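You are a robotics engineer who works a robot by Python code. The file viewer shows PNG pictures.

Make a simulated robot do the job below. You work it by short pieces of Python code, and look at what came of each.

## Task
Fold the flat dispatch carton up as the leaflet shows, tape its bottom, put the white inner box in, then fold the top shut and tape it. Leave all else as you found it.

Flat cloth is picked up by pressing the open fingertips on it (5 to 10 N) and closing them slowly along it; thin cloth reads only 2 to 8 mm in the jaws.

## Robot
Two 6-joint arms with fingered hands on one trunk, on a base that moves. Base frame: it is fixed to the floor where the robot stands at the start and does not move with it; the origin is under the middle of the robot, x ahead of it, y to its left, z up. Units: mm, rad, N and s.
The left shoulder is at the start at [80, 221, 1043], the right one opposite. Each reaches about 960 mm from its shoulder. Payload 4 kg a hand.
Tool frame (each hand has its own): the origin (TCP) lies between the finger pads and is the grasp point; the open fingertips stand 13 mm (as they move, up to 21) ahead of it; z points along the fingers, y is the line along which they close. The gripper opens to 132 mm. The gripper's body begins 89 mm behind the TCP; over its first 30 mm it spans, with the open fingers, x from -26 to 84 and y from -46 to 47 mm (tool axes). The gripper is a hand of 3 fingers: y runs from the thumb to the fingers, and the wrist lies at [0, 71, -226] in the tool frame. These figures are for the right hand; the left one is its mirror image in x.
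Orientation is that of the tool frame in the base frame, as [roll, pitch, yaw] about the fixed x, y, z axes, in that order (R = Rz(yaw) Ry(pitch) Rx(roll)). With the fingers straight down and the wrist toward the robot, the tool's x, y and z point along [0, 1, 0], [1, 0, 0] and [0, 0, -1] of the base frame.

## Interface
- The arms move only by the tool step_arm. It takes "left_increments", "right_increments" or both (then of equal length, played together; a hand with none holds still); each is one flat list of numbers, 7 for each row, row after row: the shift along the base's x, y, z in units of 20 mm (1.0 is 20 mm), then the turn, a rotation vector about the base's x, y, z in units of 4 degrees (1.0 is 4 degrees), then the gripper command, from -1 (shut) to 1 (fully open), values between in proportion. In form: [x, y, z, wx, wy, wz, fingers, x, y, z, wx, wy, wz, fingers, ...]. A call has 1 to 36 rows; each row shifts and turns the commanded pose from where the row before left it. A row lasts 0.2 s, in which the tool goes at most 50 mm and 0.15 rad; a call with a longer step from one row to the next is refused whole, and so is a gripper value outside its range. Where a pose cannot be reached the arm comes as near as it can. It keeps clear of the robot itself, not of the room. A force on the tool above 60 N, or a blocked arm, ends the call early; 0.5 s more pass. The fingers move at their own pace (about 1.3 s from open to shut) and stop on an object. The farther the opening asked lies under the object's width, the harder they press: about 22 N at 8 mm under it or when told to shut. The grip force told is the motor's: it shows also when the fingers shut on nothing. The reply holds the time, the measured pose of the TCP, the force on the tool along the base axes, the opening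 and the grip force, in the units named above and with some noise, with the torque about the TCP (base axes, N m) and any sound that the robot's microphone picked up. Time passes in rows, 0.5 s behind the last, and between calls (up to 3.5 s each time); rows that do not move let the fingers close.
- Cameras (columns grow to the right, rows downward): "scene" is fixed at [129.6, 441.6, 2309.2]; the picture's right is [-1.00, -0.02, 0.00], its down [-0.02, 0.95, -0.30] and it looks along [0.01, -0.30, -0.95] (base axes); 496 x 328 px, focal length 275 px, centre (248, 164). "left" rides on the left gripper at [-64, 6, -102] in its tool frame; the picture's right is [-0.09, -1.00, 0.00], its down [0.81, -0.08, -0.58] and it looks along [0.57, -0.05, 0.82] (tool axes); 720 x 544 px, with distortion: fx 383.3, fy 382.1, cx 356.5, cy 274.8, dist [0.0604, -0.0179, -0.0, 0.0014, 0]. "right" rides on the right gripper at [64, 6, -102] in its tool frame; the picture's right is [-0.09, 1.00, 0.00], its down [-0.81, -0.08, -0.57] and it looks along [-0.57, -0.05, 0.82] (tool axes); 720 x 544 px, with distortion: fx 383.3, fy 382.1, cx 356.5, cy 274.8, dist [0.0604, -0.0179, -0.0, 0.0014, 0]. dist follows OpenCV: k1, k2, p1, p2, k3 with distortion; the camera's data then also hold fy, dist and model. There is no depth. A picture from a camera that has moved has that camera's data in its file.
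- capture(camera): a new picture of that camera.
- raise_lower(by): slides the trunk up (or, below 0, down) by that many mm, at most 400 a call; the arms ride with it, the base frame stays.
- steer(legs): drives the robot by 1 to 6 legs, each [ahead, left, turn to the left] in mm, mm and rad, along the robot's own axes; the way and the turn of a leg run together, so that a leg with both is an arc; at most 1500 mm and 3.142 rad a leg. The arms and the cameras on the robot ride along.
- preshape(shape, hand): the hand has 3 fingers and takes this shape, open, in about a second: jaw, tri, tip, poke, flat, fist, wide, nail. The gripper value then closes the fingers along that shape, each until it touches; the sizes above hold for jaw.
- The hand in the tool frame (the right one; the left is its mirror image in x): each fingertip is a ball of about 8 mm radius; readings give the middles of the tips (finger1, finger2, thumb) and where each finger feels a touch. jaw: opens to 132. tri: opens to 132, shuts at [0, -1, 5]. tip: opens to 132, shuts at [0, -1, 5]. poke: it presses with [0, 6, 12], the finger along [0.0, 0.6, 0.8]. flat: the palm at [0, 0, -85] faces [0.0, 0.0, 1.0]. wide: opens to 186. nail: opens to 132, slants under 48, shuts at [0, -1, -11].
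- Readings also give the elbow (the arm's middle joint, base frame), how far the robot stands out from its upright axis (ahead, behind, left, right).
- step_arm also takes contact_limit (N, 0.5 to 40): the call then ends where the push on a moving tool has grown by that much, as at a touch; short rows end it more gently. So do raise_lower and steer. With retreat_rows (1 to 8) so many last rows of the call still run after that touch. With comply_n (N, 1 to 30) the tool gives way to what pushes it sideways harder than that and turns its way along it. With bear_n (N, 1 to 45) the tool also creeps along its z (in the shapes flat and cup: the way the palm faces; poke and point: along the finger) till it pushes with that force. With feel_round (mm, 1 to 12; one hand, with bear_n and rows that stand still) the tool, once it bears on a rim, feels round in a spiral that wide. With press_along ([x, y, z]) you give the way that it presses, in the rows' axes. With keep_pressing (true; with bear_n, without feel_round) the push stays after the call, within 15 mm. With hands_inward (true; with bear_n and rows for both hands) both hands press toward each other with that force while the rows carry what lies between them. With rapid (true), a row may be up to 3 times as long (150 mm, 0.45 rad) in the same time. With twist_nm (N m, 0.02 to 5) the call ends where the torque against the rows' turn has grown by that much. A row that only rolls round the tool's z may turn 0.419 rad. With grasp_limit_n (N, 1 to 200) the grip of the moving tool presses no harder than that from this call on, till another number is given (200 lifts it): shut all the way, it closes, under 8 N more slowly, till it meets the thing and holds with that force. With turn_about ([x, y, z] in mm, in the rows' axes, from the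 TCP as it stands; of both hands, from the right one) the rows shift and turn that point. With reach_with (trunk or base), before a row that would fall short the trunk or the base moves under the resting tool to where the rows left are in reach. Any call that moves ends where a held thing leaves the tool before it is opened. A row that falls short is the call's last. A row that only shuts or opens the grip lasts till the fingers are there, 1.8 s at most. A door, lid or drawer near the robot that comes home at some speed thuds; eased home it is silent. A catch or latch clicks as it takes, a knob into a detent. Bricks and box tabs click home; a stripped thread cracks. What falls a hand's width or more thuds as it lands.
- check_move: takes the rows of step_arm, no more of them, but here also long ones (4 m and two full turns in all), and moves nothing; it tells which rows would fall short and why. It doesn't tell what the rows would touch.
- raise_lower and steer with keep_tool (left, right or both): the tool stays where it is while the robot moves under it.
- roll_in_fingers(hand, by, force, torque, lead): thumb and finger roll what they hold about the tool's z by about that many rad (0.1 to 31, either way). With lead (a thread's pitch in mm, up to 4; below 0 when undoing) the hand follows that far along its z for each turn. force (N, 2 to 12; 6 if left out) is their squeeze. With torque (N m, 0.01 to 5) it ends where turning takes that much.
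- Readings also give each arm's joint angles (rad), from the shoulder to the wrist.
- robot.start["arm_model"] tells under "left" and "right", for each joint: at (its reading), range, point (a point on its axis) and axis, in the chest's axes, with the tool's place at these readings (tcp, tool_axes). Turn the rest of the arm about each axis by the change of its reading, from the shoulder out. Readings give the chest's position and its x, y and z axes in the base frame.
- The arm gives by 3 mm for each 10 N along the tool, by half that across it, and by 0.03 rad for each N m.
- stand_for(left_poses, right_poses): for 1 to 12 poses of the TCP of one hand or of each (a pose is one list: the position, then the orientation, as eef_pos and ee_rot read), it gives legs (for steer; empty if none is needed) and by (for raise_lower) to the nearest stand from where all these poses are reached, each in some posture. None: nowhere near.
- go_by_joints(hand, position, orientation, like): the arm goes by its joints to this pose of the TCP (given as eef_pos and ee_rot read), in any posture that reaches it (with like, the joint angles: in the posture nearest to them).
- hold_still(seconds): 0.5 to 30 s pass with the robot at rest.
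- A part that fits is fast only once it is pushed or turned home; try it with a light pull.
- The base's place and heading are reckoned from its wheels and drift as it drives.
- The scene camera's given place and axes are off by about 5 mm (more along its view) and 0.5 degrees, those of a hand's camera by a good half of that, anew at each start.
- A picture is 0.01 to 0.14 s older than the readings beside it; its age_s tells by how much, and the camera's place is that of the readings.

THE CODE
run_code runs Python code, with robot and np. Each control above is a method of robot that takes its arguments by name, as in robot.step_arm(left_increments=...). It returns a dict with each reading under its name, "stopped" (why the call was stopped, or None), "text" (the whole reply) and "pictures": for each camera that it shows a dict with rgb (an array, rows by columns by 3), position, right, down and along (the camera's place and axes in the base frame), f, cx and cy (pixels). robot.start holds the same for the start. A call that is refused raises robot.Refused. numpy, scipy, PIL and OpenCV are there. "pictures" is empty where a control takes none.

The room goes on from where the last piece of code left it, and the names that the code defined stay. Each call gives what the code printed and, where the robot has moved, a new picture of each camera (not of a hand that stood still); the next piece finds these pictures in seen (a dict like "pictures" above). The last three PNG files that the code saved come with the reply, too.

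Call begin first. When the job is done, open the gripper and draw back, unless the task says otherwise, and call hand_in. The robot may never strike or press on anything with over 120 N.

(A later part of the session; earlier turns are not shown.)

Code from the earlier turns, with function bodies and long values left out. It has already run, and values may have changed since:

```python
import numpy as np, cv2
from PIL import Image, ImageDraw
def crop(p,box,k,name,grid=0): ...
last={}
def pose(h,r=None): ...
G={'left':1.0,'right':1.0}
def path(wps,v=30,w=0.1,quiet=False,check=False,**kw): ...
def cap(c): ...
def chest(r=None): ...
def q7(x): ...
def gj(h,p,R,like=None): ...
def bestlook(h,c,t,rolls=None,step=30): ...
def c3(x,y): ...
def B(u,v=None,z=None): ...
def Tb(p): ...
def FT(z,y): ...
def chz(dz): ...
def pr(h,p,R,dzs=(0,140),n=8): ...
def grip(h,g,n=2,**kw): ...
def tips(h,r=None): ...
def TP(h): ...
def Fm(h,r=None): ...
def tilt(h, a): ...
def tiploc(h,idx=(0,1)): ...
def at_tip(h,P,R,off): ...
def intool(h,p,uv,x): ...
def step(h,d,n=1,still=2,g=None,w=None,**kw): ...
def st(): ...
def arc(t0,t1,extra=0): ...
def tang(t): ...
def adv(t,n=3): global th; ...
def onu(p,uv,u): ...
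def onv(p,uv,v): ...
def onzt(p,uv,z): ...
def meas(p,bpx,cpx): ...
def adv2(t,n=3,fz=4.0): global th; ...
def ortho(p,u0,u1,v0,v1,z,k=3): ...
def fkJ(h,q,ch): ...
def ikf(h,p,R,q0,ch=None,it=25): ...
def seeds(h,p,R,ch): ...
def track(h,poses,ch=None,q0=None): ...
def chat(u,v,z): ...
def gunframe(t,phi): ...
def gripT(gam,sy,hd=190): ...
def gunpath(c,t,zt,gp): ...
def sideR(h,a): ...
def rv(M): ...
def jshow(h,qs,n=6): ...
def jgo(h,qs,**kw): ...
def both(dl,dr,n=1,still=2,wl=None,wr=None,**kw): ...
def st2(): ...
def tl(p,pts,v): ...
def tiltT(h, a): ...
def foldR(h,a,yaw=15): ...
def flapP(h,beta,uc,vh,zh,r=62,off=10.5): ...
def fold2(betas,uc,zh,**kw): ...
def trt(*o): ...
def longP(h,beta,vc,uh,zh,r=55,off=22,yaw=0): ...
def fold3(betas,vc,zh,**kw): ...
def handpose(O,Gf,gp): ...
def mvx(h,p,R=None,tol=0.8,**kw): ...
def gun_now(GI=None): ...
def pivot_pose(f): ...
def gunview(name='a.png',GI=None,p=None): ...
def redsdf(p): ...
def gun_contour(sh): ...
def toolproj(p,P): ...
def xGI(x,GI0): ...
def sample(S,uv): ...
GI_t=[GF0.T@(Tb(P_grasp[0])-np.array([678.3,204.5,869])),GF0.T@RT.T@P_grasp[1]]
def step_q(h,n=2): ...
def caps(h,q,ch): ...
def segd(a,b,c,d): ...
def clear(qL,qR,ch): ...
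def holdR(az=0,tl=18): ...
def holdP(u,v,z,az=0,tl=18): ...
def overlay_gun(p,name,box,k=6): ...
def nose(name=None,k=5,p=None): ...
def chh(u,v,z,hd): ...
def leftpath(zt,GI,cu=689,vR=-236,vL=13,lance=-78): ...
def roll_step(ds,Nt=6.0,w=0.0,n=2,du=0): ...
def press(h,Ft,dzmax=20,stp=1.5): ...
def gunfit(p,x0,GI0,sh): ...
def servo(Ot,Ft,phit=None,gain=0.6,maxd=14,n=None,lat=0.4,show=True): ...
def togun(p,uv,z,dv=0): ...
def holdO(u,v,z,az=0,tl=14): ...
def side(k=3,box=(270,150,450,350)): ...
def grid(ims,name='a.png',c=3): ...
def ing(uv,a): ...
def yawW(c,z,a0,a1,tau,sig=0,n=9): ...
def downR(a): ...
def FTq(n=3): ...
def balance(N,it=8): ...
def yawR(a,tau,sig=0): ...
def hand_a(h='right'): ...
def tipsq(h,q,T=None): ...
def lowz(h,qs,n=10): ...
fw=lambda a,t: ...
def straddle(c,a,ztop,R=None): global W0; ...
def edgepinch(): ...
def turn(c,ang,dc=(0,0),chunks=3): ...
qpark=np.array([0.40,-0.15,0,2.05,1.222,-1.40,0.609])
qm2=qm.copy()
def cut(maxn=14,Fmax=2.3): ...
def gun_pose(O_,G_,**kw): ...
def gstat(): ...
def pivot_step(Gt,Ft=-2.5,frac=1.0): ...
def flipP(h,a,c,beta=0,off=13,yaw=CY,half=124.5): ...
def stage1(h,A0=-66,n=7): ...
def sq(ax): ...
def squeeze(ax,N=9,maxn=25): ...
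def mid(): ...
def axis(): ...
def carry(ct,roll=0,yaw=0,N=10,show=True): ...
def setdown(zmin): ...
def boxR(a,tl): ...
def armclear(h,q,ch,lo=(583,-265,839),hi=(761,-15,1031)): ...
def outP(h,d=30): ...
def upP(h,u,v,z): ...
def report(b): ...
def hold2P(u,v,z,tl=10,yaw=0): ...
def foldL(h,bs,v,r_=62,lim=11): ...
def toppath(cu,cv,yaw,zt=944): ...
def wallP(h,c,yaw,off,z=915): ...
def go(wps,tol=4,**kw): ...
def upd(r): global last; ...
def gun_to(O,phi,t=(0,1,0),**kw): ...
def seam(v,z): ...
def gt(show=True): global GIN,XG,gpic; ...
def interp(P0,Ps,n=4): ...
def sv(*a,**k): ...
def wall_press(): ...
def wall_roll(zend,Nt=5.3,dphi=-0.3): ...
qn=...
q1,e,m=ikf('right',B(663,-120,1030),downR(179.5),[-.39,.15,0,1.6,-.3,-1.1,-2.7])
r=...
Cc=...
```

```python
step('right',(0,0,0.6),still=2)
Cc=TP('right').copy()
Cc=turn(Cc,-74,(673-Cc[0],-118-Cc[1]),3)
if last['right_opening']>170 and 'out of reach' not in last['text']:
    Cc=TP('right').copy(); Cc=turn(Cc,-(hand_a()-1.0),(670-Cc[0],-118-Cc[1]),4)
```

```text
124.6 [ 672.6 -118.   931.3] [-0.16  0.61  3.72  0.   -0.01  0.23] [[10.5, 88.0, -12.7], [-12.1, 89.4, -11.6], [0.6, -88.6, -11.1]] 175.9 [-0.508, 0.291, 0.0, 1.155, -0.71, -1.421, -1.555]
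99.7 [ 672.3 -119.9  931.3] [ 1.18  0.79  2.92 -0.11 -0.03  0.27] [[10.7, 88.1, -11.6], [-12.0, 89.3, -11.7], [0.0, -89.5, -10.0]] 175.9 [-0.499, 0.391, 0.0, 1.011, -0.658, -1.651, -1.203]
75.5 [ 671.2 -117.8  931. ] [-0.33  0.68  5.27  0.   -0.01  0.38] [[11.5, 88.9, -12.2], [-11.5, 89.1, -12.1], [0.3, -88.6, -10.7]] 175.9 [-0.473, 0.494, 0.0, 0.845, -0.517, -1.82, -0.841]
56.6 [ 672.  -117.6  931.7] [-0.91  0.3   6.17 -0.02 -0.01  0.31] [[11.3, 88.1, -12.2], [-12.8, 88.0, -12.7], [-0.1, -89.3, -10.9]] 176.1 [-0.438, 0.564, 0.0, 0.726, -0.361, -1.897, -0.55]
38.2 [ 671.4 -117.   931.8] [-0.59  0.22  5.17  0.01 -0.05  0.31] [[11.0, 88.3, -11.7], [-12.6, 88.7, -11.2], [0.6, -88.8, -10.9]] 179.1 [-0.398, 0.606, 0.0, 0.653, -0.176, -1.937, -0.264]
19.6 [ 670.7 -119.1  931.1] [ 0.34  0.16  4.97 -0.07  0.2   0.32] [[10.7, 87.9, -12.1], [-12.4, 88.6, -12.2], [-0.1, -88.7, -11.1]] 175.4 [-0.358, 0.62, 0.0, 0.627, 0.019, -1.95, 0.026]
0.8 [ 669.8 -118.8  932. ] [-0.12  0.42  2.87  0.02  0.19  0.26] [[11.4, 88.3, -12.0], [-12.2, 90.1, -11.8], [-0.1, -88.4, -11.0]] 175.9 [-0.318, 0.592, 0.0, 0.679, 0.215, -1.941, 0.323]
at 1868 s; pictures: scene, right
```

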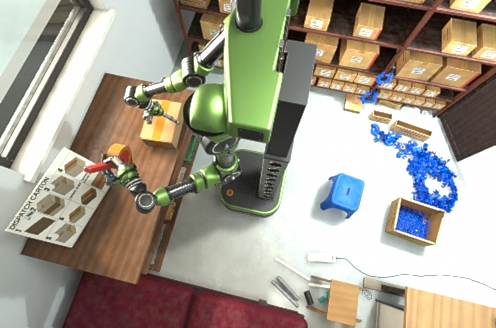

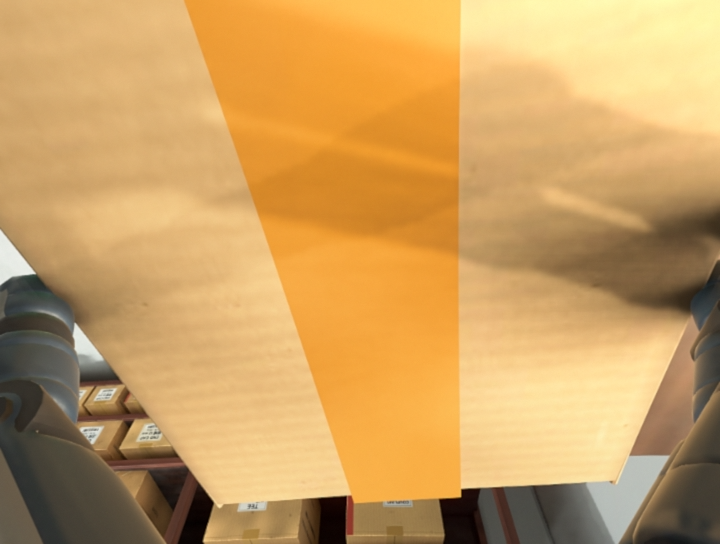

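```python
Cc=turn(TP('right'),-2.0,(-1,0),1)
step('right',(0,0,0),still=5,g=1.0)
step('right',(2,0,13),n=3); print(tips('right').round(1).tolist(),last['right_joint angles'],Fm('right'))
q=np.array(last['right_joint angles']); q1=q+[0,0.06,0,0.12,0,0.08,0]; q2=q+[0,0.0,0,0.5,0,0.25,0]
lowz('right',[q1,q2],5); jshow('right',[q1,q2],3)
```

```text
-1.1 [ 669.7 -116.8  931.6] [-0.52 -1.1   5.62 -0.01  0.17  0.41] [[10.8, 87.4, -11.9], [-12.1, 89.9, -11.7], [0.2, -89.5, -11.6]] 176.0 [-0.314, 0.586, 0.0, 0.688, 0.236, -1.937, 0.353]
[[774.6, -108.9, 955.7], [775.5, -132.9, 955.8], [571.0, -114.9, 958.2]] [-0.311, 0.567, 0.0, 0.757, 0.246, -1.983, 0.367] [ 0.201  0.215 -0.01 ]
[np.float64(958.0), np.float64(968.0), np.float64(978.0), np.float64(988.0), np.float64(1000.0)]
[np.float64(1000.0), np.float64(1013.0), np.float64(1030.0), np.float64(1051.0), np.float64(1077.0)]
   [ 715. -102.  975.] wr [ 758. -114. 1207.] el [ 443. -219. 1298.]
   [ 758.  -88. 1010.] wr [ 773. -109. 1245.] el [ 451. -216. 1305.]
   [ 810.  -71. 1062.] wr [ 770. -110. 1292.] el [ 443. -219. 1298.]
   [ 850.  -59. 1129.] wr [ 758. -114. 1340.] el [ 435. -221. 1291.]
at 1874 s; pictures: scene, right
```

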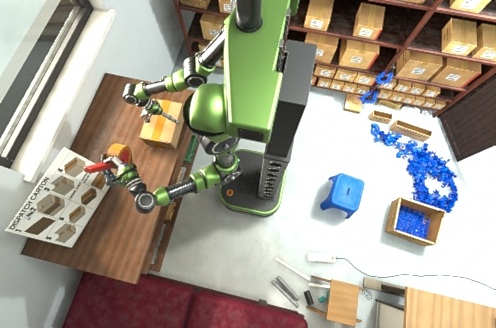

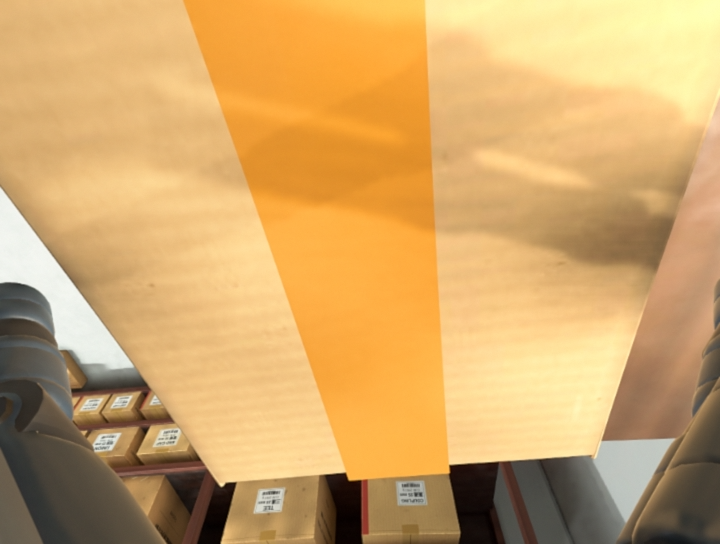

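```python
p=seen['right']
E=[onzt(p,uv,943.5) for uv in ((184,0),(348,479),(426,0),(449,472),(222,484),(597,456))]; print(np.round(E,1))
lowz('right',[q1,q2,qpark],6)
jgo('right',[q1,q2]); r=upd(robot.preshape(shape='jaw',hand='right')); G['right']=1.0
step('right',(0,0,0),still=1,grasp_limit_n=200)
jgo('right',[qpark])
r=upd(robot.raise_lower(by=1430-last['chest position'][2])); print(r['chest position']); st2(); gt()
```

```text
[[ 644.6  -49.9  943.5]
 [ 652.9 -247.5  943.5]
 [ 695.1  -55.8  943.5]
 [ 702.7 -246.2  943.5]
 [ 589.3 -244.1  943.5]
 [ 769.  -237.7  943.5]]
[np.float64(958.0), np.float64(967.0), np.float64(974.0), np.float64(982.0), np.float64(991.0), np.float64(1000.0)]
[np.float64(1000.0), np.float64(1010.0), np.float64(1023.0), np.float64(1038.0), np.float64(1056.0), np.float64(1077.0)]
[np.float64(1077.0), np.float64(1072.0), np.float64(1084.0), np.float64(1112.0), np.float64(1156.0), np.float64(1204.0)]
right at [ 849.114  -59.037 1123.9  ] [-0.312, 0.553, 0.0, 1.274, 0.243, -1.73, 0.361]
right at [ 704.983 -309.366 1212.6  ] [0.4, -0.152, 0.0, 2.063, 1.229, -1.405, 0.62]
[114.7, -101.1, 1430.4]
R [ 705.075 -311.288 1057.3  ] [-0.172 -0.648 -0.4  ] | L [ 666.183  262.14  1109.9  ] [-0.074 -0.628 -3.8  ]
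roller [668.5 211.1 927.1] phi 25.8 lean 0.8 yaw -1.0 x [-0.5  2.5 10.4  3.2 -1.1  0.7] e 0.4 F [-0.1 -0.8  0.3] T [0.21 0.01 0.01]
at 1885 s; pictures: scene, right, left
```

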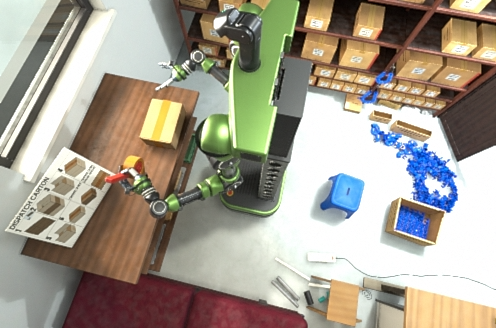

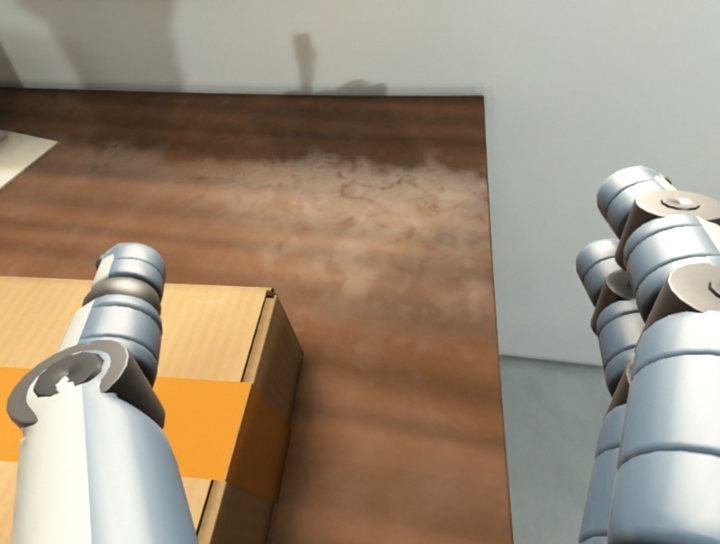

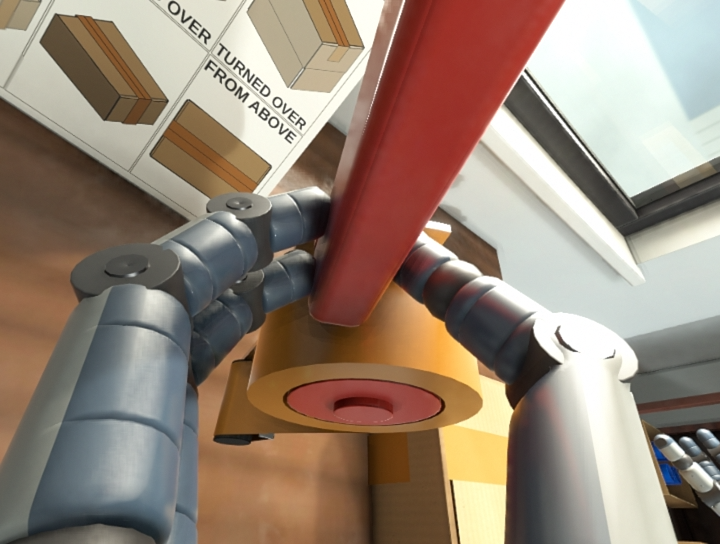

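```python
def seam(v,z): return np.array([666.0-0.041*v,v,z])
TD=np.array([-0.041,1,0]); TD/=np.linalg.norm(TD)
gun_to([668,200,985],15,TD); gun_to(seam(40,985),0,TD); gt(); gun_to(seam(-112,975),0,TD); gt()
gun_to(seam(-114,965),0,TD); gt(); step_q('left',4); FG=Fm('left').copy(); a_=nose()
for k in range(10):
    if Fm('left')[2]-FG[2]>1.0: break
    step('left',(0,0,-1.2),still=3)
gt(); b_=nose(); grid([a_,b_],c=2)
```

```text
roller [668.3  33.6 982.9] phi 2.0 lean -1.9 yaw 3.6 x [0.3 4.3 8.  3.7 0.1 2.5] e 1.4 F [ 0.2 -0.3 -0.2] T [ 0.1   0.   -0.02]
roller [ 667.3 -112.2  974.4] phi 0.5 lean 1.4 yaw 0.9 x [-0.9  2.5  7.7  4.  -0.9  0.9] e 0.4 F [ 0.1 -0.3 -0.1] T [ 0.05  0.01 -0.02]
roller [ 669.  -112.3  965.7] phi -0.5 lean 0.7 yaw 2.2 x [-0.8  2.2  8.   3.5 -0.8  0.9] e 0.4 F [-0.3 -0.3 -0.2] T [ 0.07 -0.01 -0.02]
roller [ 667.9 -111.7  960.6] phi -0.6 lean 0.9 yaw 2.1 x [-0.9  2.   8.1  3.8 -0.9  0.7] e 0.4 F [-0.4  0.1  1. ] T [0.07 0.05 0.  ]
at 1899 s; pictures: scene, left, a.png
```

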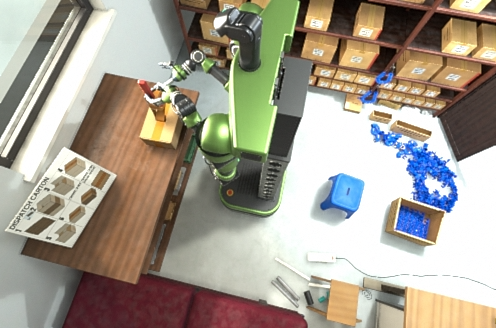

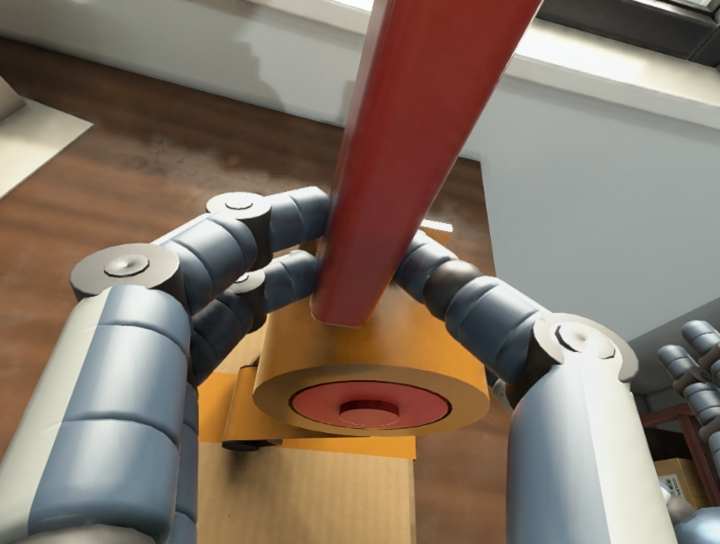

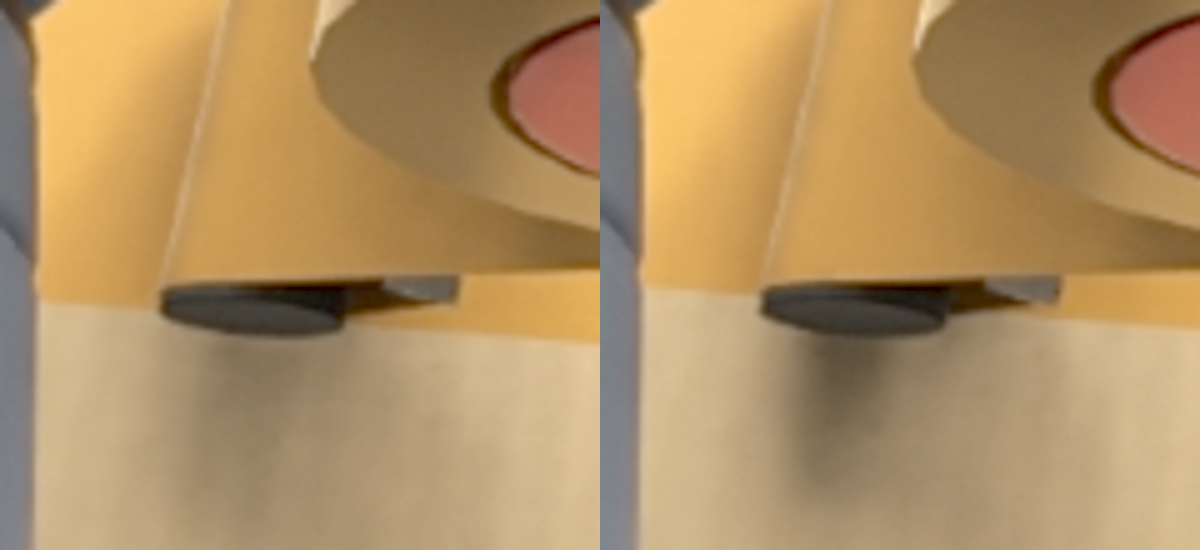

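```python
for k in range(8):
    if Fm('left')[2]-FG[2]>6: break
    step('left',(0,0,-0.9),still=3)
gt()
for k in range(9):
    O,Gf=gun_now()
    if O[1]>-28: break
    O,Gf,phi=roll_step(min(15,-23-O[1]),6.5)
    if 'out of reach' in last['text']: raise RuntimeError
Wr=[(B(660,-262,1012),holdR(3,20)),(B(615,-205,1000),holdR(0,18)),(B(604,-100,990),holdR(0,15)),holdO(603,-52,974)]
W=interp(pose('right'),Wr,3); m,Q=track('right',W,q0=last['right_joint angles']); qL=np.array(last['left_joint angles'])
print(m,[round(clear(qL,q,chest())) for q in Q]); path({'right':Wr},v=22,check=True); nose('a.png');
```

```text
!! heard: rip
roller [ 670.6 -109.7  960.9] phi -1.7 lean -0.5 yaw 2.6 x [-0.5  3.5  9.1  2.3 -0.7  1.7] e 0.4 F [-0.3 -0.6  6.9] T [ 0.18 -0.01 -0.03]
   !! heard: rip
   (tracker kept old fit, e=1.9)
roller [670.7 -93.  961.6] phi -1.7 lean -0.5 yaw 2.5 x [-0.5  3.5  9.1  2.3 -0.7  1.7] e 1.9 F [-0.5 -0.4  7. ] T [ 0.21 -0.01  0.01]
   (tracker kept old fit, e=2.6)
roller [669.7 -77.7 961.8] phi -1.8 lean -0.5 yaw 2.6 x [-0.5  3.5  9.1  2.3 -0.7  1.7] e 2.6 F [-0.5 -0.2  7.2] T [ 0.24 -0.    0.  ]
   !! heard: rip
roller [676.7 -65.5 960.3] phi -0.9 lean -2.9 yaw 1.8 x [-1.5  5.8  8.3  3.7 -0.3  2.8] e 1.0 F [-0.4  0.3  5.1] T [ 0.19  0.02 -0.04]
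   !! heard: rip
   (tracker kept old fit, e=7.3)
roller [676.6 -51.5 959.1] phi -0.9 lean -3.1 yaw 1.6 x [-1.5  5.8  8.3  3.7 -0.3  2.8] e 7.3 F [-0.5 -0.6  8. ] T [0.23 0.02 0.02]
   !! heard: rip
   (tracker kept old fit, e=5.8)
roller [675.1 -37.3 959. ] phi -0.9 lean -3.1 yaw 1.7 x [-1.5  5.8  8.3  3.7 -0.3  2.8] e 5.8 F [-0.2 -0.5  7. ] T [ 0.21  0.01 -0.01]
   (tracker kept old fit, e=5.8)
roller [675.5 -21.9 960.7] phi -0.9 lean -2.9 yaw 1.8 x [-1.5  5.8  8.3  3.7 -0.3  2.8] e 5.8 F [-0.4  0.1  5.4] T [0.18 0.01 0.06]
0.14636109961768048 [160, 146, 135, 117, 102, 89, 67, 51, 45, 43, 45, 54]
every row is in reach
right fingertips at the last pose, as now bent (base frame): [[586.0, -175.0, 997.0], [580.0, -174.0, 974.0], [613.0, -29.0, 986.0]]
at 1909 s; pictures: scene, left, a.png
```

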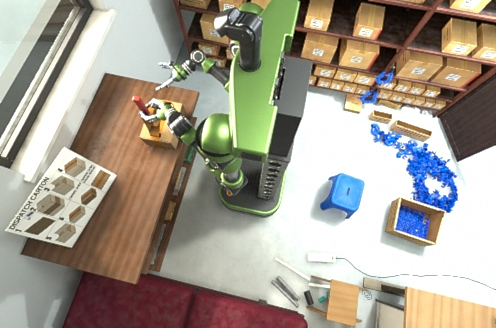

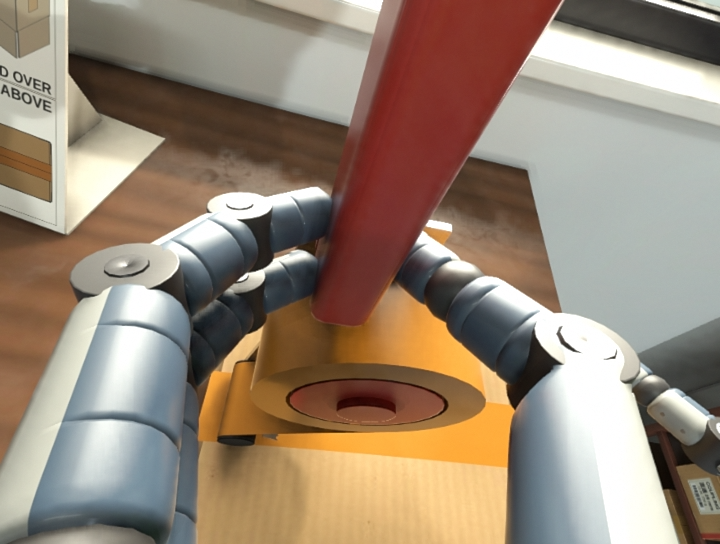

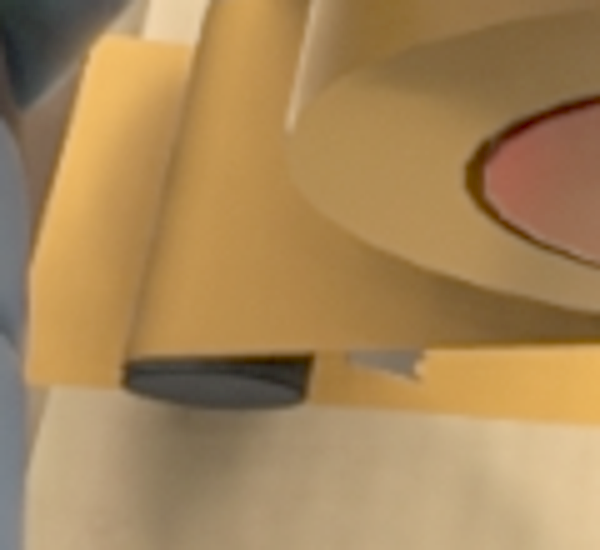

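```python
XG=np.array([-0.5,3.5,9.0,2.3,-0.7,1.7]); GIN=xGI(XG,GI_t)
go({'right':Wr},v=22,tol=8); print(tips('right').round(1).tolist())
mvx('right',*holdO(603,-52,957)); press('right',8); gt()
Image.fromarray(side(3,(330,60,600,330))).save('a.png')
```

```text
[[608.9, -53.7, 997.7], [602.9, -52.2, 974.2], [606.0, 97.2, 985.8]]
right [[609.4, -51.9, 973.1], [603.7, -51.0, 949.6], [604.2, 98.7, 958.3]] [ 1.876 -0.132  8.68 ]
roller [669.7 -17.4 961. ] phi -1.8 lean -2.1 yaw 4.5 x [1.4 5.1 9.  3.6 0.6 3. ] e 1.2 F [-0.2 -0.8  6.1] T [ 0.25 -0.01 -0.03]
at 1922 s; pictures: scene, right, a.png
```

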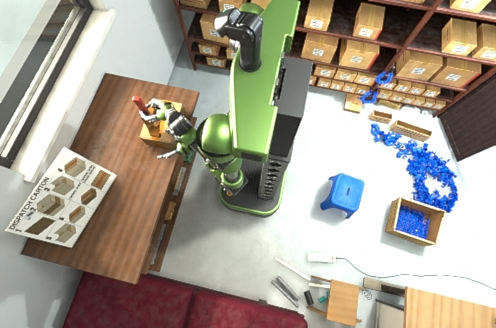

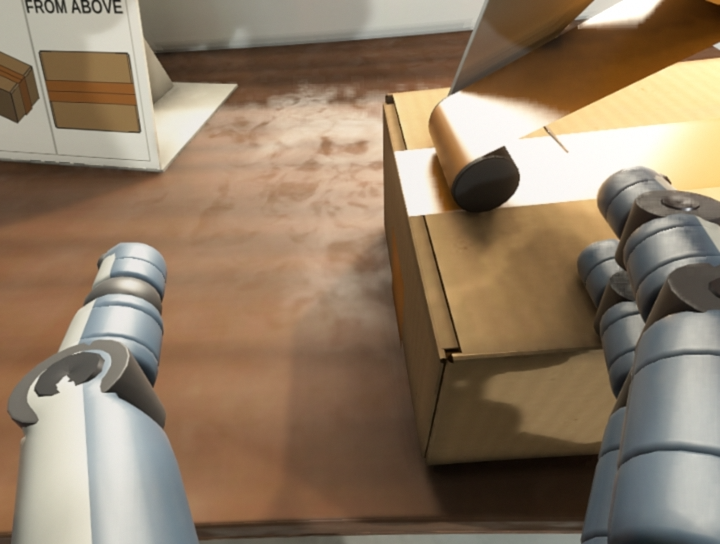

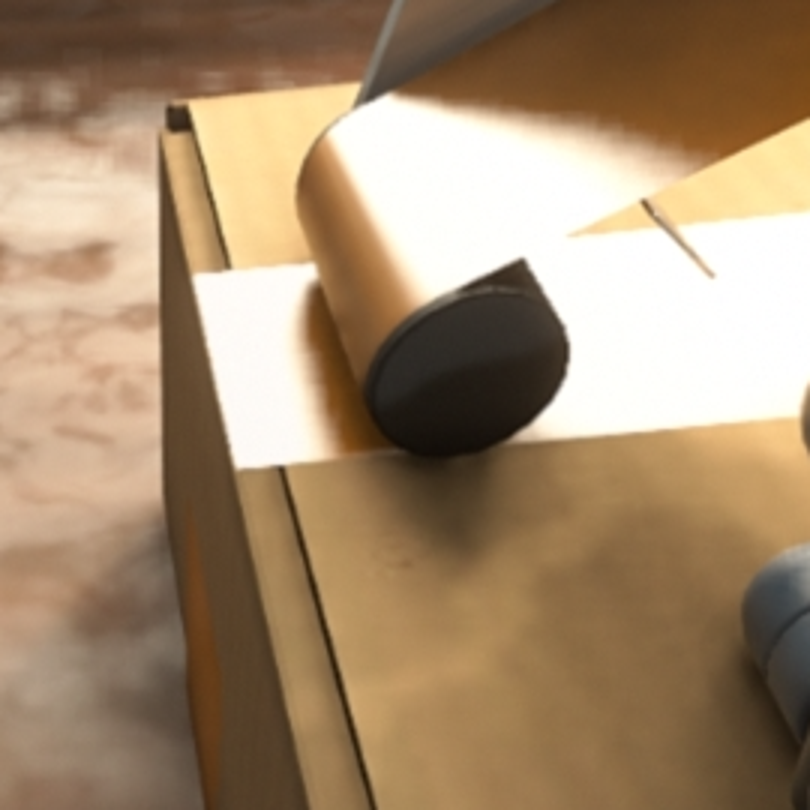

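```python
O,Gf,phi=roll_step(14,6.5)
step('left',(0,0,1.5),still=3); O,Gf,phi=gt()
Ot=seam(-4.5,958.5); ims=[]
for ph in (8,18,28,38,48,58,68,77,85):
    O,Gf,phi=sv(Ot,(0,0,2.2 if ph<60 else 1.8),ph)
    if ph in (28,85): ims.append(side(2,(330,60,600,330)))
print(last['left_joint angles'],Fm('right')); grid(ims,c=2)
```

```text
!! heard: rip
roller [668.7  -3.3 959.7] phi -1.7 lean -2.2 yaw 4.7 x [1.7 5.2 9.  3.5 0.8 3.1] e 1.5 F [-0.1 -0.3  6.6] T [ 0.2  -0.04 -0.02]
roller [668.2  -5.6 960.6] phi -1.3 lean -1.3 yaw 4.9 x [1.7 4.4 8.7 4.3 0.6 2.5] e 1.5 F [-0.2 -0.1  2.3] T [ 0.19 -0.01  0.02]
roller [665.3  -7.2 960.9] phi 8.4 lean 0.9 yaw -0.2 x [-0.8  2.7  8.3  3.6 -0.4  1.4] e 0.4 F [-0.1  0.1  1.1] T [ 0.13 -0.02  0.  ]
roller [666.   -3.4 960.1] phi 17.9 lean -0.9 yaw 2.1 x [-1.2  2.9  8.5  3.3 -0.3  1.9] e 0.4 F [-0.5  0.2  0.6] T [ 0.18  0.04 -0.04]
roller [667.1  -6.3 958.5] phi 29.0 lean -1.6 yaw 1.9 x [-1.9  3.3  7.5  3.9 -0.5  1.5] e 0.4 F [-0.4  0.2  2.5] T [ 0.1  -0.02  0.02]
roller [667.1  -6.6 958.7] phi 38.4 lean -1.1 yaw 2.0 x [-2.1  3.1  7.1  4.2 -0.7  1.4] e 0.3 F [-0.4  0.3  2.1] T [ 0.11 -0.02  0.  ]
roller [665.4  -3.6 959.7] phi 47.8 lean -1.5 yaw 2.3 x [-2.1  2.6  7.5  4.  -0.6  1.2] e 0.4 F [-0.   0.   1.7] T [ 0.12 -0.01  0.02]
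roller [667.9  -4.5 957.7] phi 58.3 lean -2.0 yaw 2.4 x [-1.7  2.7  7.1  4.7 -0.8  0.9] e 0.3 F [-0.   0.4  1.5] T [ 0.06 -0.02  0.02]
roller [664.5  -4.3 957.7] phi 67.9 lean -1.8 yaw 2.2 x [-1.5  2.5  7.1  4.1 -0.8  0.9] e 0.4 F [-0.3  0.6  1.8] T [ 0.07 -0.01  0.01]
roller [662.9  -3.6 955.6] phi 76.4 lean -2.0 yaw 2.1 x [-1.2  2.1  7.6  3.6 -0.6  0.9] e 0.4 F [-0.3  0.2  1.4] T [ 0.06 -0.02  0.03]
roller [664.   -3.3 954.5] phi 85.1 lean -1.9 yaw 1.9 x [-1.1  1.5  7.6  3.6 -0.7  0.5] e 0.5 F [-0.7  0.1  1.3] T [ 0.09 -0.03  0.02]
[0.403, -0.293, 0.0, 1.604, 2.583, -1.145, 0.794] [ 1.317 -1.034  9.25 ]
at 1942 s; pictures: scene, left, a.png
```

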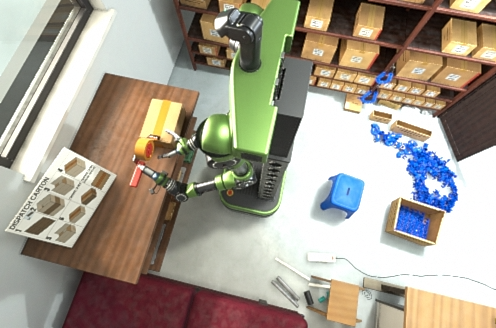

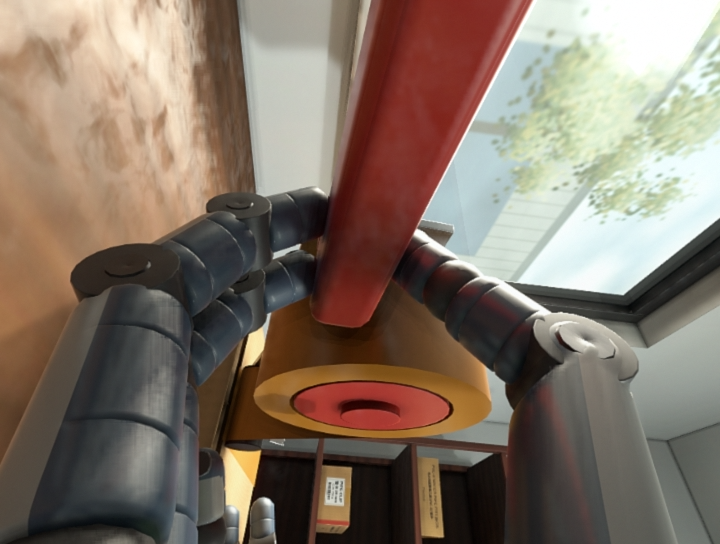

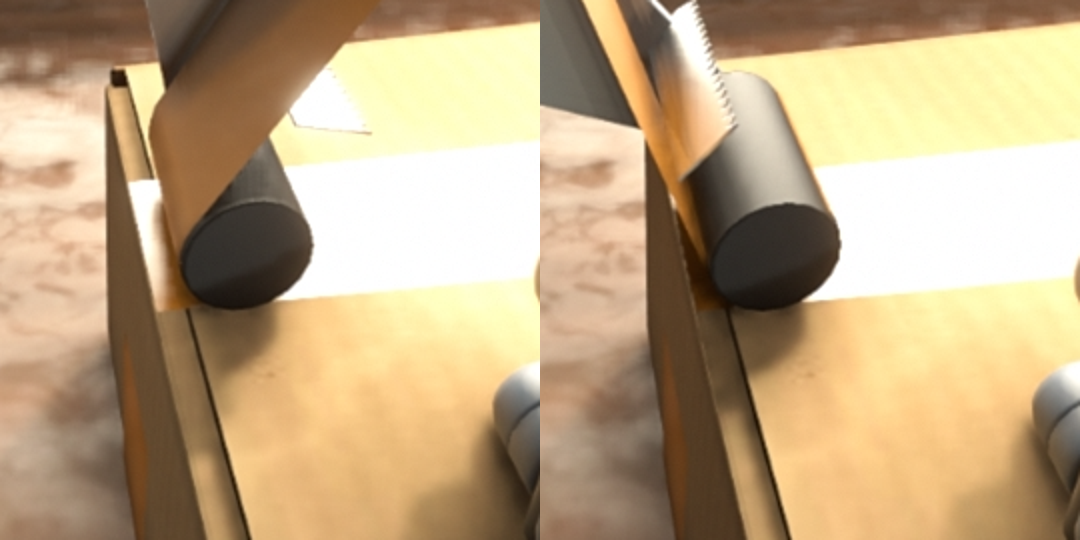

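```python
ims=[]
for vv,ph in ((6,88),(14,92)):
    O,Gf,phi=sv(seam(vv,957),(0,0,1.2),ph)
O,Gf,phi=sv(seam(23,943),(0,0,0),94)
O,Gf,phi=sv(seam(26,933),(0,0,0),96); ims.append(side(2,(300,100,570,370)))
O,Gf,phi=sv(seam(25,929),(0,0,0),98)
wall_press(); gt(); ims.append(side(2,(300,100,570,370)))
p_,R_=pose('left'); print(last['left_joint angles'],'flange',Tb(p_+R_@[0,26,-172]).round(0))
if (Fm('left')-FG)@TD>4: wall_roll(894,5.6)
ims.append(side(2,(300,100,570,370))); grid(ims,c=3)
```

```text
roller [664.7   6.2 954.7] phi 87.6 lean -2.4 yaw 2.4 x [-1.1  2.   7.8  3.5 -0.7  0.5] e 0.5 F [-0.6  0.5  1.2] T [0.16 0.03 0.  ]
roller [668.8  16.7 948.4] phi 90.1 lean -3.8 yaw 3.8 x [-0.1  3.6  9.7  3.2 -0.6  1.5] e 0.3 F [-0.2  0.3  0.4] T [0.28 0.09 0.04]
roller [669.2  23.5 940.2] phi 93.4 lean -3.2 yaw 3.2 x [ 0.4  4.  10.3  2.1 -0.3  2.1] e 0.5 F [-0.1  0.4  0.1] T [0.29 0.04 0.03]
roller [668.3  25.8 934.1] phi 96.3 lean -2.7 yaw 2.7 x [ 0.2  4.6 10.   4.2 -0.5  2.1] e 0.9 F [-0.3  0.1  0.3] T [ 0.26  0.01 -0.01]
roller [665.3  25.  929.2] phi 97.5 lean -1.8 yaw 1.8 x [ 0.1  3.8 10.6  2.2 -0.3  1.8] e 0.5 F [-0.2 -0.2  0.4] T [ 0.26  0.02 -0.01]
[-0.4  0.9  0. ]    !! heard: rip
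[-0.7  3.7  0.4] [-0.5  5.8  0.5] 
roller [666.3  23.4 928.1] phi 97.4 lean -2.1 yaw 2.2 x [ 0.1  4.1 10.6  2.2 -0.4  1.8] e 0.5 F [-0.5  5.8  0.5] T [0.27 0.06 0.05]
[0.45, -0.129, 0.0, 1.162, 2.77, -1.401, 0.867] flange [495. 259. 893.]
roller [665.1  22.1 929.3] phi 98.4 lean -2.1 yaw 2.2 x [-0.   4.  10.   3.  -0.6  1.4] e 0.4 F [-0.5  5.2  0.5] T [0.24 0.02 0.  ]
roller [667.4  21.  923.9] phi 98.0 lean -2.2 yaw 2.3 x [-0.1  4.4  9.8  3.1 -0.5  1.4] e 0.4 F [-0.   4.8  0.5] T [ 0.22 -0.01  0.03]
   !! heard: rip
roller [668.2  21.2 918.1] phi 97.4 lean -2.2 yaw 2.3 x [-0.1  4.3 10.1  3.1 -0.5  1.4] e 0.5 F [-0.4  4.2  0.8] T [0.25 0.01 0.03]
roller [667.6  21.3 912.4] phi 97.3 lean -2.0 yaw 2.1 x [-0.3  4.   9.9  3.1 -0.5  1.3] e 0.4 F [-0.6  5.5  0.7] T [0.26 0.   0.02]
roller [667.3  22.  908.1] phi 96.9 lean -2.0 yaw 2.1 x [-0.4  4.3  9.9  2.8 -0.4  1.4] e 0.4 F [-0.4  5.1  0.4] T [0.27 0.03 0.06]
roller [666.1  22.4 903.4] phi 96.9 lean -1.8 yaw 1.9 x [-0.5  4.1  9.6  2.9 -0.4  1.3] e 0.5 F [-0.3  4.9  0.7] T [ 0.25  0.04 -0.02]
   !! heard: rip
roller [667.   22.  899.1] phi 96.9 lean -1.7 yaw 1.9 x [-0.6  3.9  9.8  2.3 -0.3  1.4] e 0.4 F [-0.1  5.3  0.7] T [0.26 0.01 0.03]
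roller [667.7  22.9 893.4] phi 96.5 lean -2.1 yaw 2.2 x [-0.5  4.1  9.6  2.5 -0.4  1.3] e 0.5 F [-0.3  5.   0.8] T [0.25 0.03 0.01]
[0.459, -0.058, 0.0, 0.974, 2.747, -1.522, 0.81] [ 0.689 -2.686  8.74 ] [656.487 211.318 906.4  ]
at 1962 s; pictures: scene, left, a.png
```

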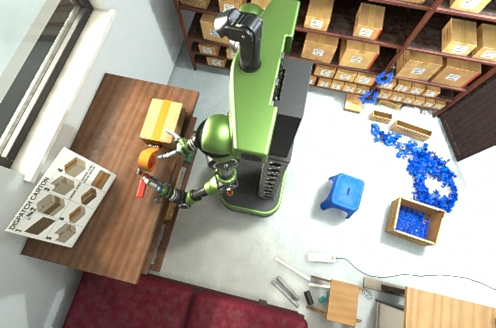

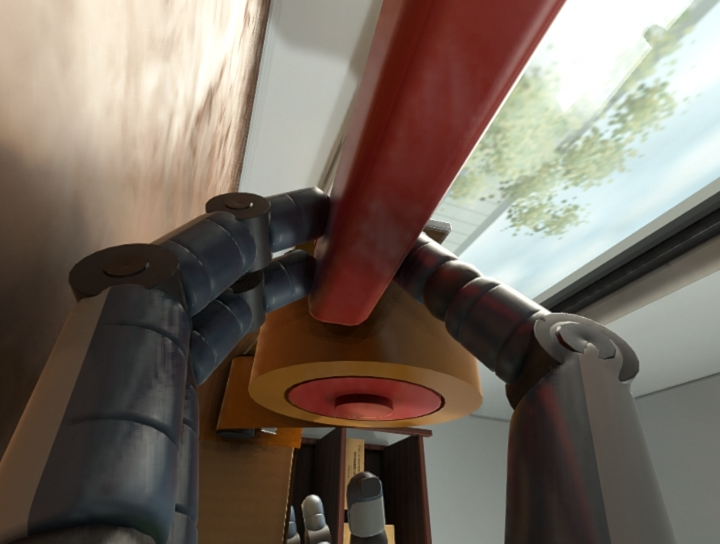

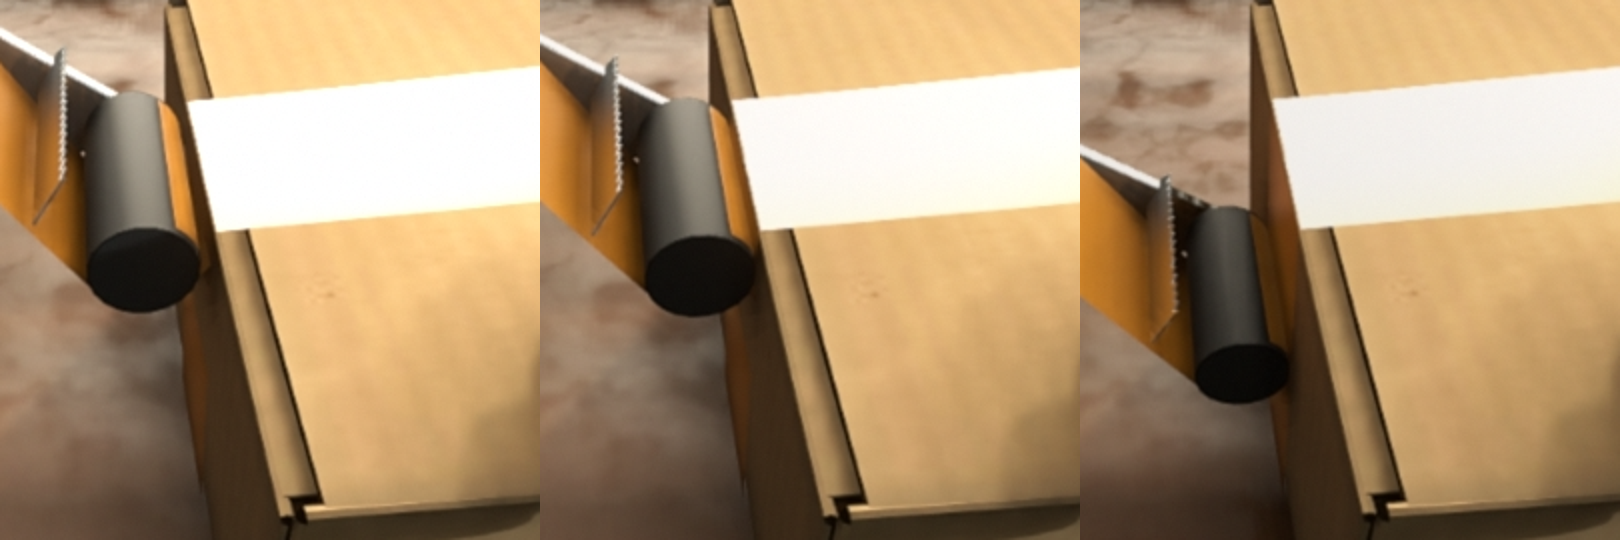

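```python
step('left',TD*3+[0,0,3],n=2,still=3); O,Gf,phi=gt()
Ot=seam(28.5,902); ims=[]
for ph in (88,79,70,60,52,46,41):
    O,Gf,phi=sv(Ot,(0,0,0),ph)
O,Gf,phi=sv(Ot+[0,1,0],(0,0,0),40)
ims=[side(2,(230,60,510,380))]
ok=cut(Fmax=2.7); gt(); ims.append(side(2,(230,60,510,380))); grid(ims,c=2)
```

```text
roller [669.  22. 897.] phi 96.2 lean -2.5 yaw 2.7 x [-0.6  4.5  9.9  3.   0.   2. ] e 0.6 F [-0.5  1.1  0.2] T [ 0.29 -0.    0.  ]
roller [671.2  29.6 900.9] phi 88.1 lean -3.2 yaw 3.2 x [-0.7  5.3  9.7  2.8  0.5  2.9] e 0.9 F [-0.4  0.   0.5] T [ 0.29  0.03 -0.02]
roller [662.8  29.2 904.5] phi 79.0 lean -1.2 yaw 1.2 x [-1.1  4.4  9.8  2.3  0.3  2.6] e 0.8 F [-0.3 -0.2  0.2] T [0.28 0.03 0.01]
roller [660.8  29.1 901. ] phi 68.9 lean -1.2 yaw 1.6 x [-0.9  3.5 10.4  3.1 -0.4  1.5] e 0.5 F [-0.4  0.3  0.2] T [0.34 0.04 0.  ]
roller [663.4  26.5 900.4] phi 59.9 lean -1.7 yaw 1.9 x [-0.9  3.1 10.5  4.3 -0.8  1. ] e 0.4 F [-0.2  0.1  0.4] T [0.31 0.03 0.  ]
roller [664.7  28.6 905.5] phi 52.8 lean -2.4 yaw 2.8 x [-1.   3.6 10.2  2.7 -0.1  1.9] e 0.4 F [-0.  -0.3  0. ] T [0.28 0.06 0.03]
roller [665.5  29.  901.7] phi 45.4 lean -2.1 yaw 3.3 x [-0.3  4.  10.4  2.8 -0.1  2.3] e 0.6 F [-0.2  0.1  0.3] T [0.29 0.01 0.  ]
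roller [664.7  26.8 902.4] phi 41.3 lean -1.5 yaw 2.3 x [-0.2  4.2 10.2  3.2 -0.1  2.4] e 0.6 F [-0.6 -0.3  0.6] T [0.28 0.03 0.02]
roller [666.8  27.1 903.5] phi 39.8 lean -1.5 yaw 2.0 x [-0.4  4.1 10.2  3.8 -0.3  2.1] e 0.6 F [-0.4 -0.4  0. ] T [0.24 0.06 0.01]
[-0.5 -0.   0.2] [-0.3  0.2  0.2] [-0.1  0.4  0.4] [-0.4  0.7  0.4] [-0.1  1.1  0.2] [-0.3  0.9  0.1] [0.1 1.8 1.2]    !! heard: snap
[-0.6  2.3  1.5] CUT
roller [665.7  24.4 901.4] phi 37.1 lean -2.6 yaw 3.6 x [ 0.6  5.4 12.7  0.8  0.7  4. ] e 1.0 F [-0.6  2.3  1.5] T [0.46 0.05 0.03]
at 1984 s; pictures: scene, left, a.png
```

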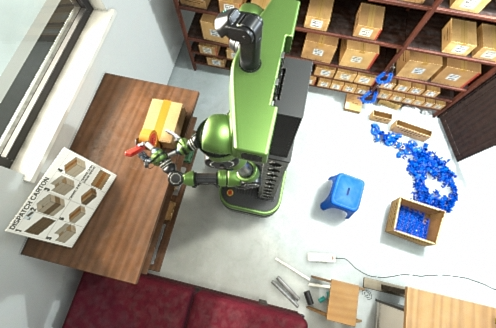

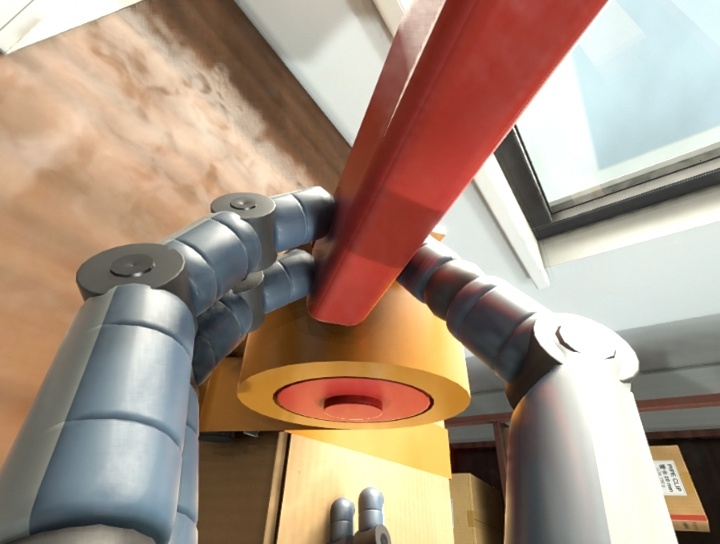

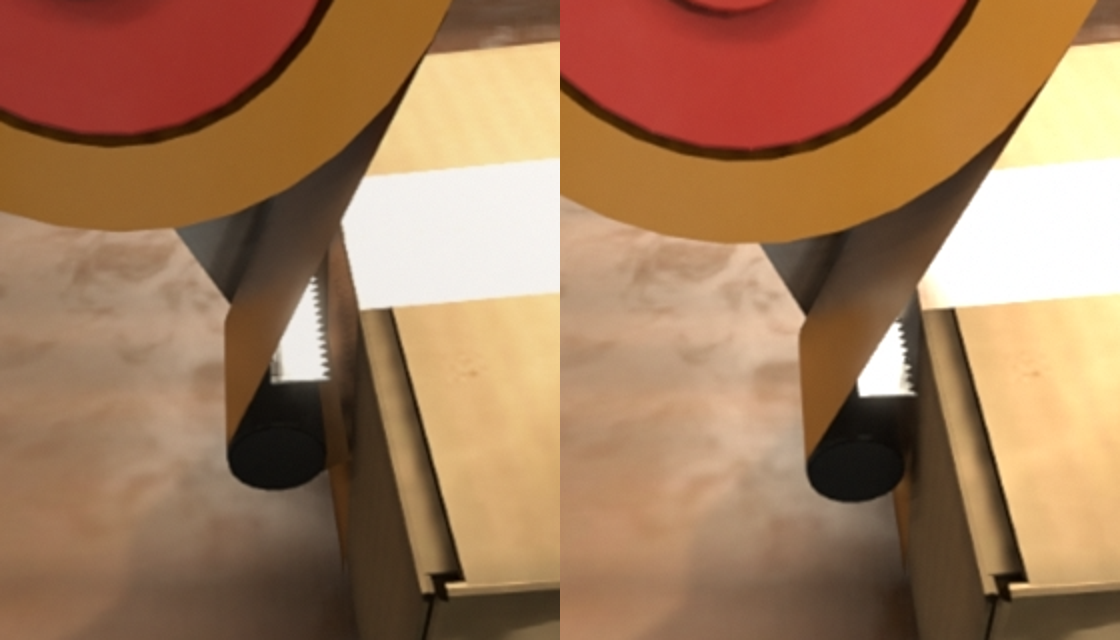

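```python
step('left',TD*15,n=3,still=2); step('left',TD*45+[5,0,8],n=4,still=3); gt()
crop(cap('right'),(200,40,600,440),2,'a.png')
gun_to([660,205,945],35); gt()
step('right',(0,0,28),n=3)
go({'right':[(B(618,-100,1000),holdR(0,15)),(B(650,-200,1010),holdR(0,18)),(B(690,-330,1030),holdR(5,22))]},v=28,tol=8)
for f,dz in ((1,15),(0.85,10),(0.7,8),(0.6,6)):
    O_,G_,tau=pivot_pose(f); gun_pose(O_+[-1,5,dz],G_,v=15,w=0.07); gstat()
    if 'out of reach' in last['text']: raise RuntimeError
for k in range(14):
    if Fm('left')[2]>-3.0: break
    step('left',(0,0,-2.5),still=3)
gstat()
```

```text
roller [664.8  79.1 911.7] phi 38.7 lean -1.1 yaw 2.5 x [ 0.5  3.8 11.4  2.1 -0.2  2.2] e 0.6 F [-0.5 -0.2  0.3] T [0.27 0.02 0.  ]
roller [659.8 202.5 942. ] phi 34.6 lean 0.3 yaw 1.2 x [ 1.9  4.1 12.   3.  -0.6  1.4] e 0.8 F [-0.  -0.2  0.3] T [ 0.25  0.04 -0.01]
nose [675.9 214.8 941.6] clr 90.6 tau 90 h [0.01 0.58 0.81] x [ 1.   3.4 11.7  3.1 -0.6  1.2] F [-0.   0.3 -4.4] T [ 0.26  0.02 -0.04] TCP [ 643.  296. 1113.]
   (tracker kept old fit, e=3.6)
nose [679.4 216.1 912.4] clr 61.6 tau 78 h [0.09 0.65 0.75] x [ 1.   3.4 11.7  3.1 -0.6  1.2] F [-0.2 -0.3 -4.3] T [0.26 0.04 0.  ] TCP [ 671.  309. 1081.]
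   (tracker kept old fit, e=2.5)
nose [678.  215.5 882.5] clr 32.7 tau 65 h [0.15 0.74 0.65] x [ 1.   3.4 11.7  3.1 -0.6  1.2] F [ 0.   0.3 -4.1] T [ 0.26  0.06 -0.04] TCP [ 692.  325. 1040.]
nose [697.3 223.3 855.2] clr 5.7 tau 61 h [0.05 0.77 0.64] x [ 2.4 11.3 10.4  2.6  0.6  3.2] F [ 0.3  0.1 -4.3] T [ 0.26  0.06 -0.01] TCP [ 703.  336. 1011.]
nose [691.2 216.5 844.1] clr -5.2 tau 59 h [0.09 0.8  0.59] x [1.4 7.7 8.9 3.1 0.1 2.1] F [ 0.1  0.2 -2.4] T [ 0.16  0.05 -0.01] TCP [703. 338. 993.]
at 2011 s; pictures: scene, right, left, a.png
```

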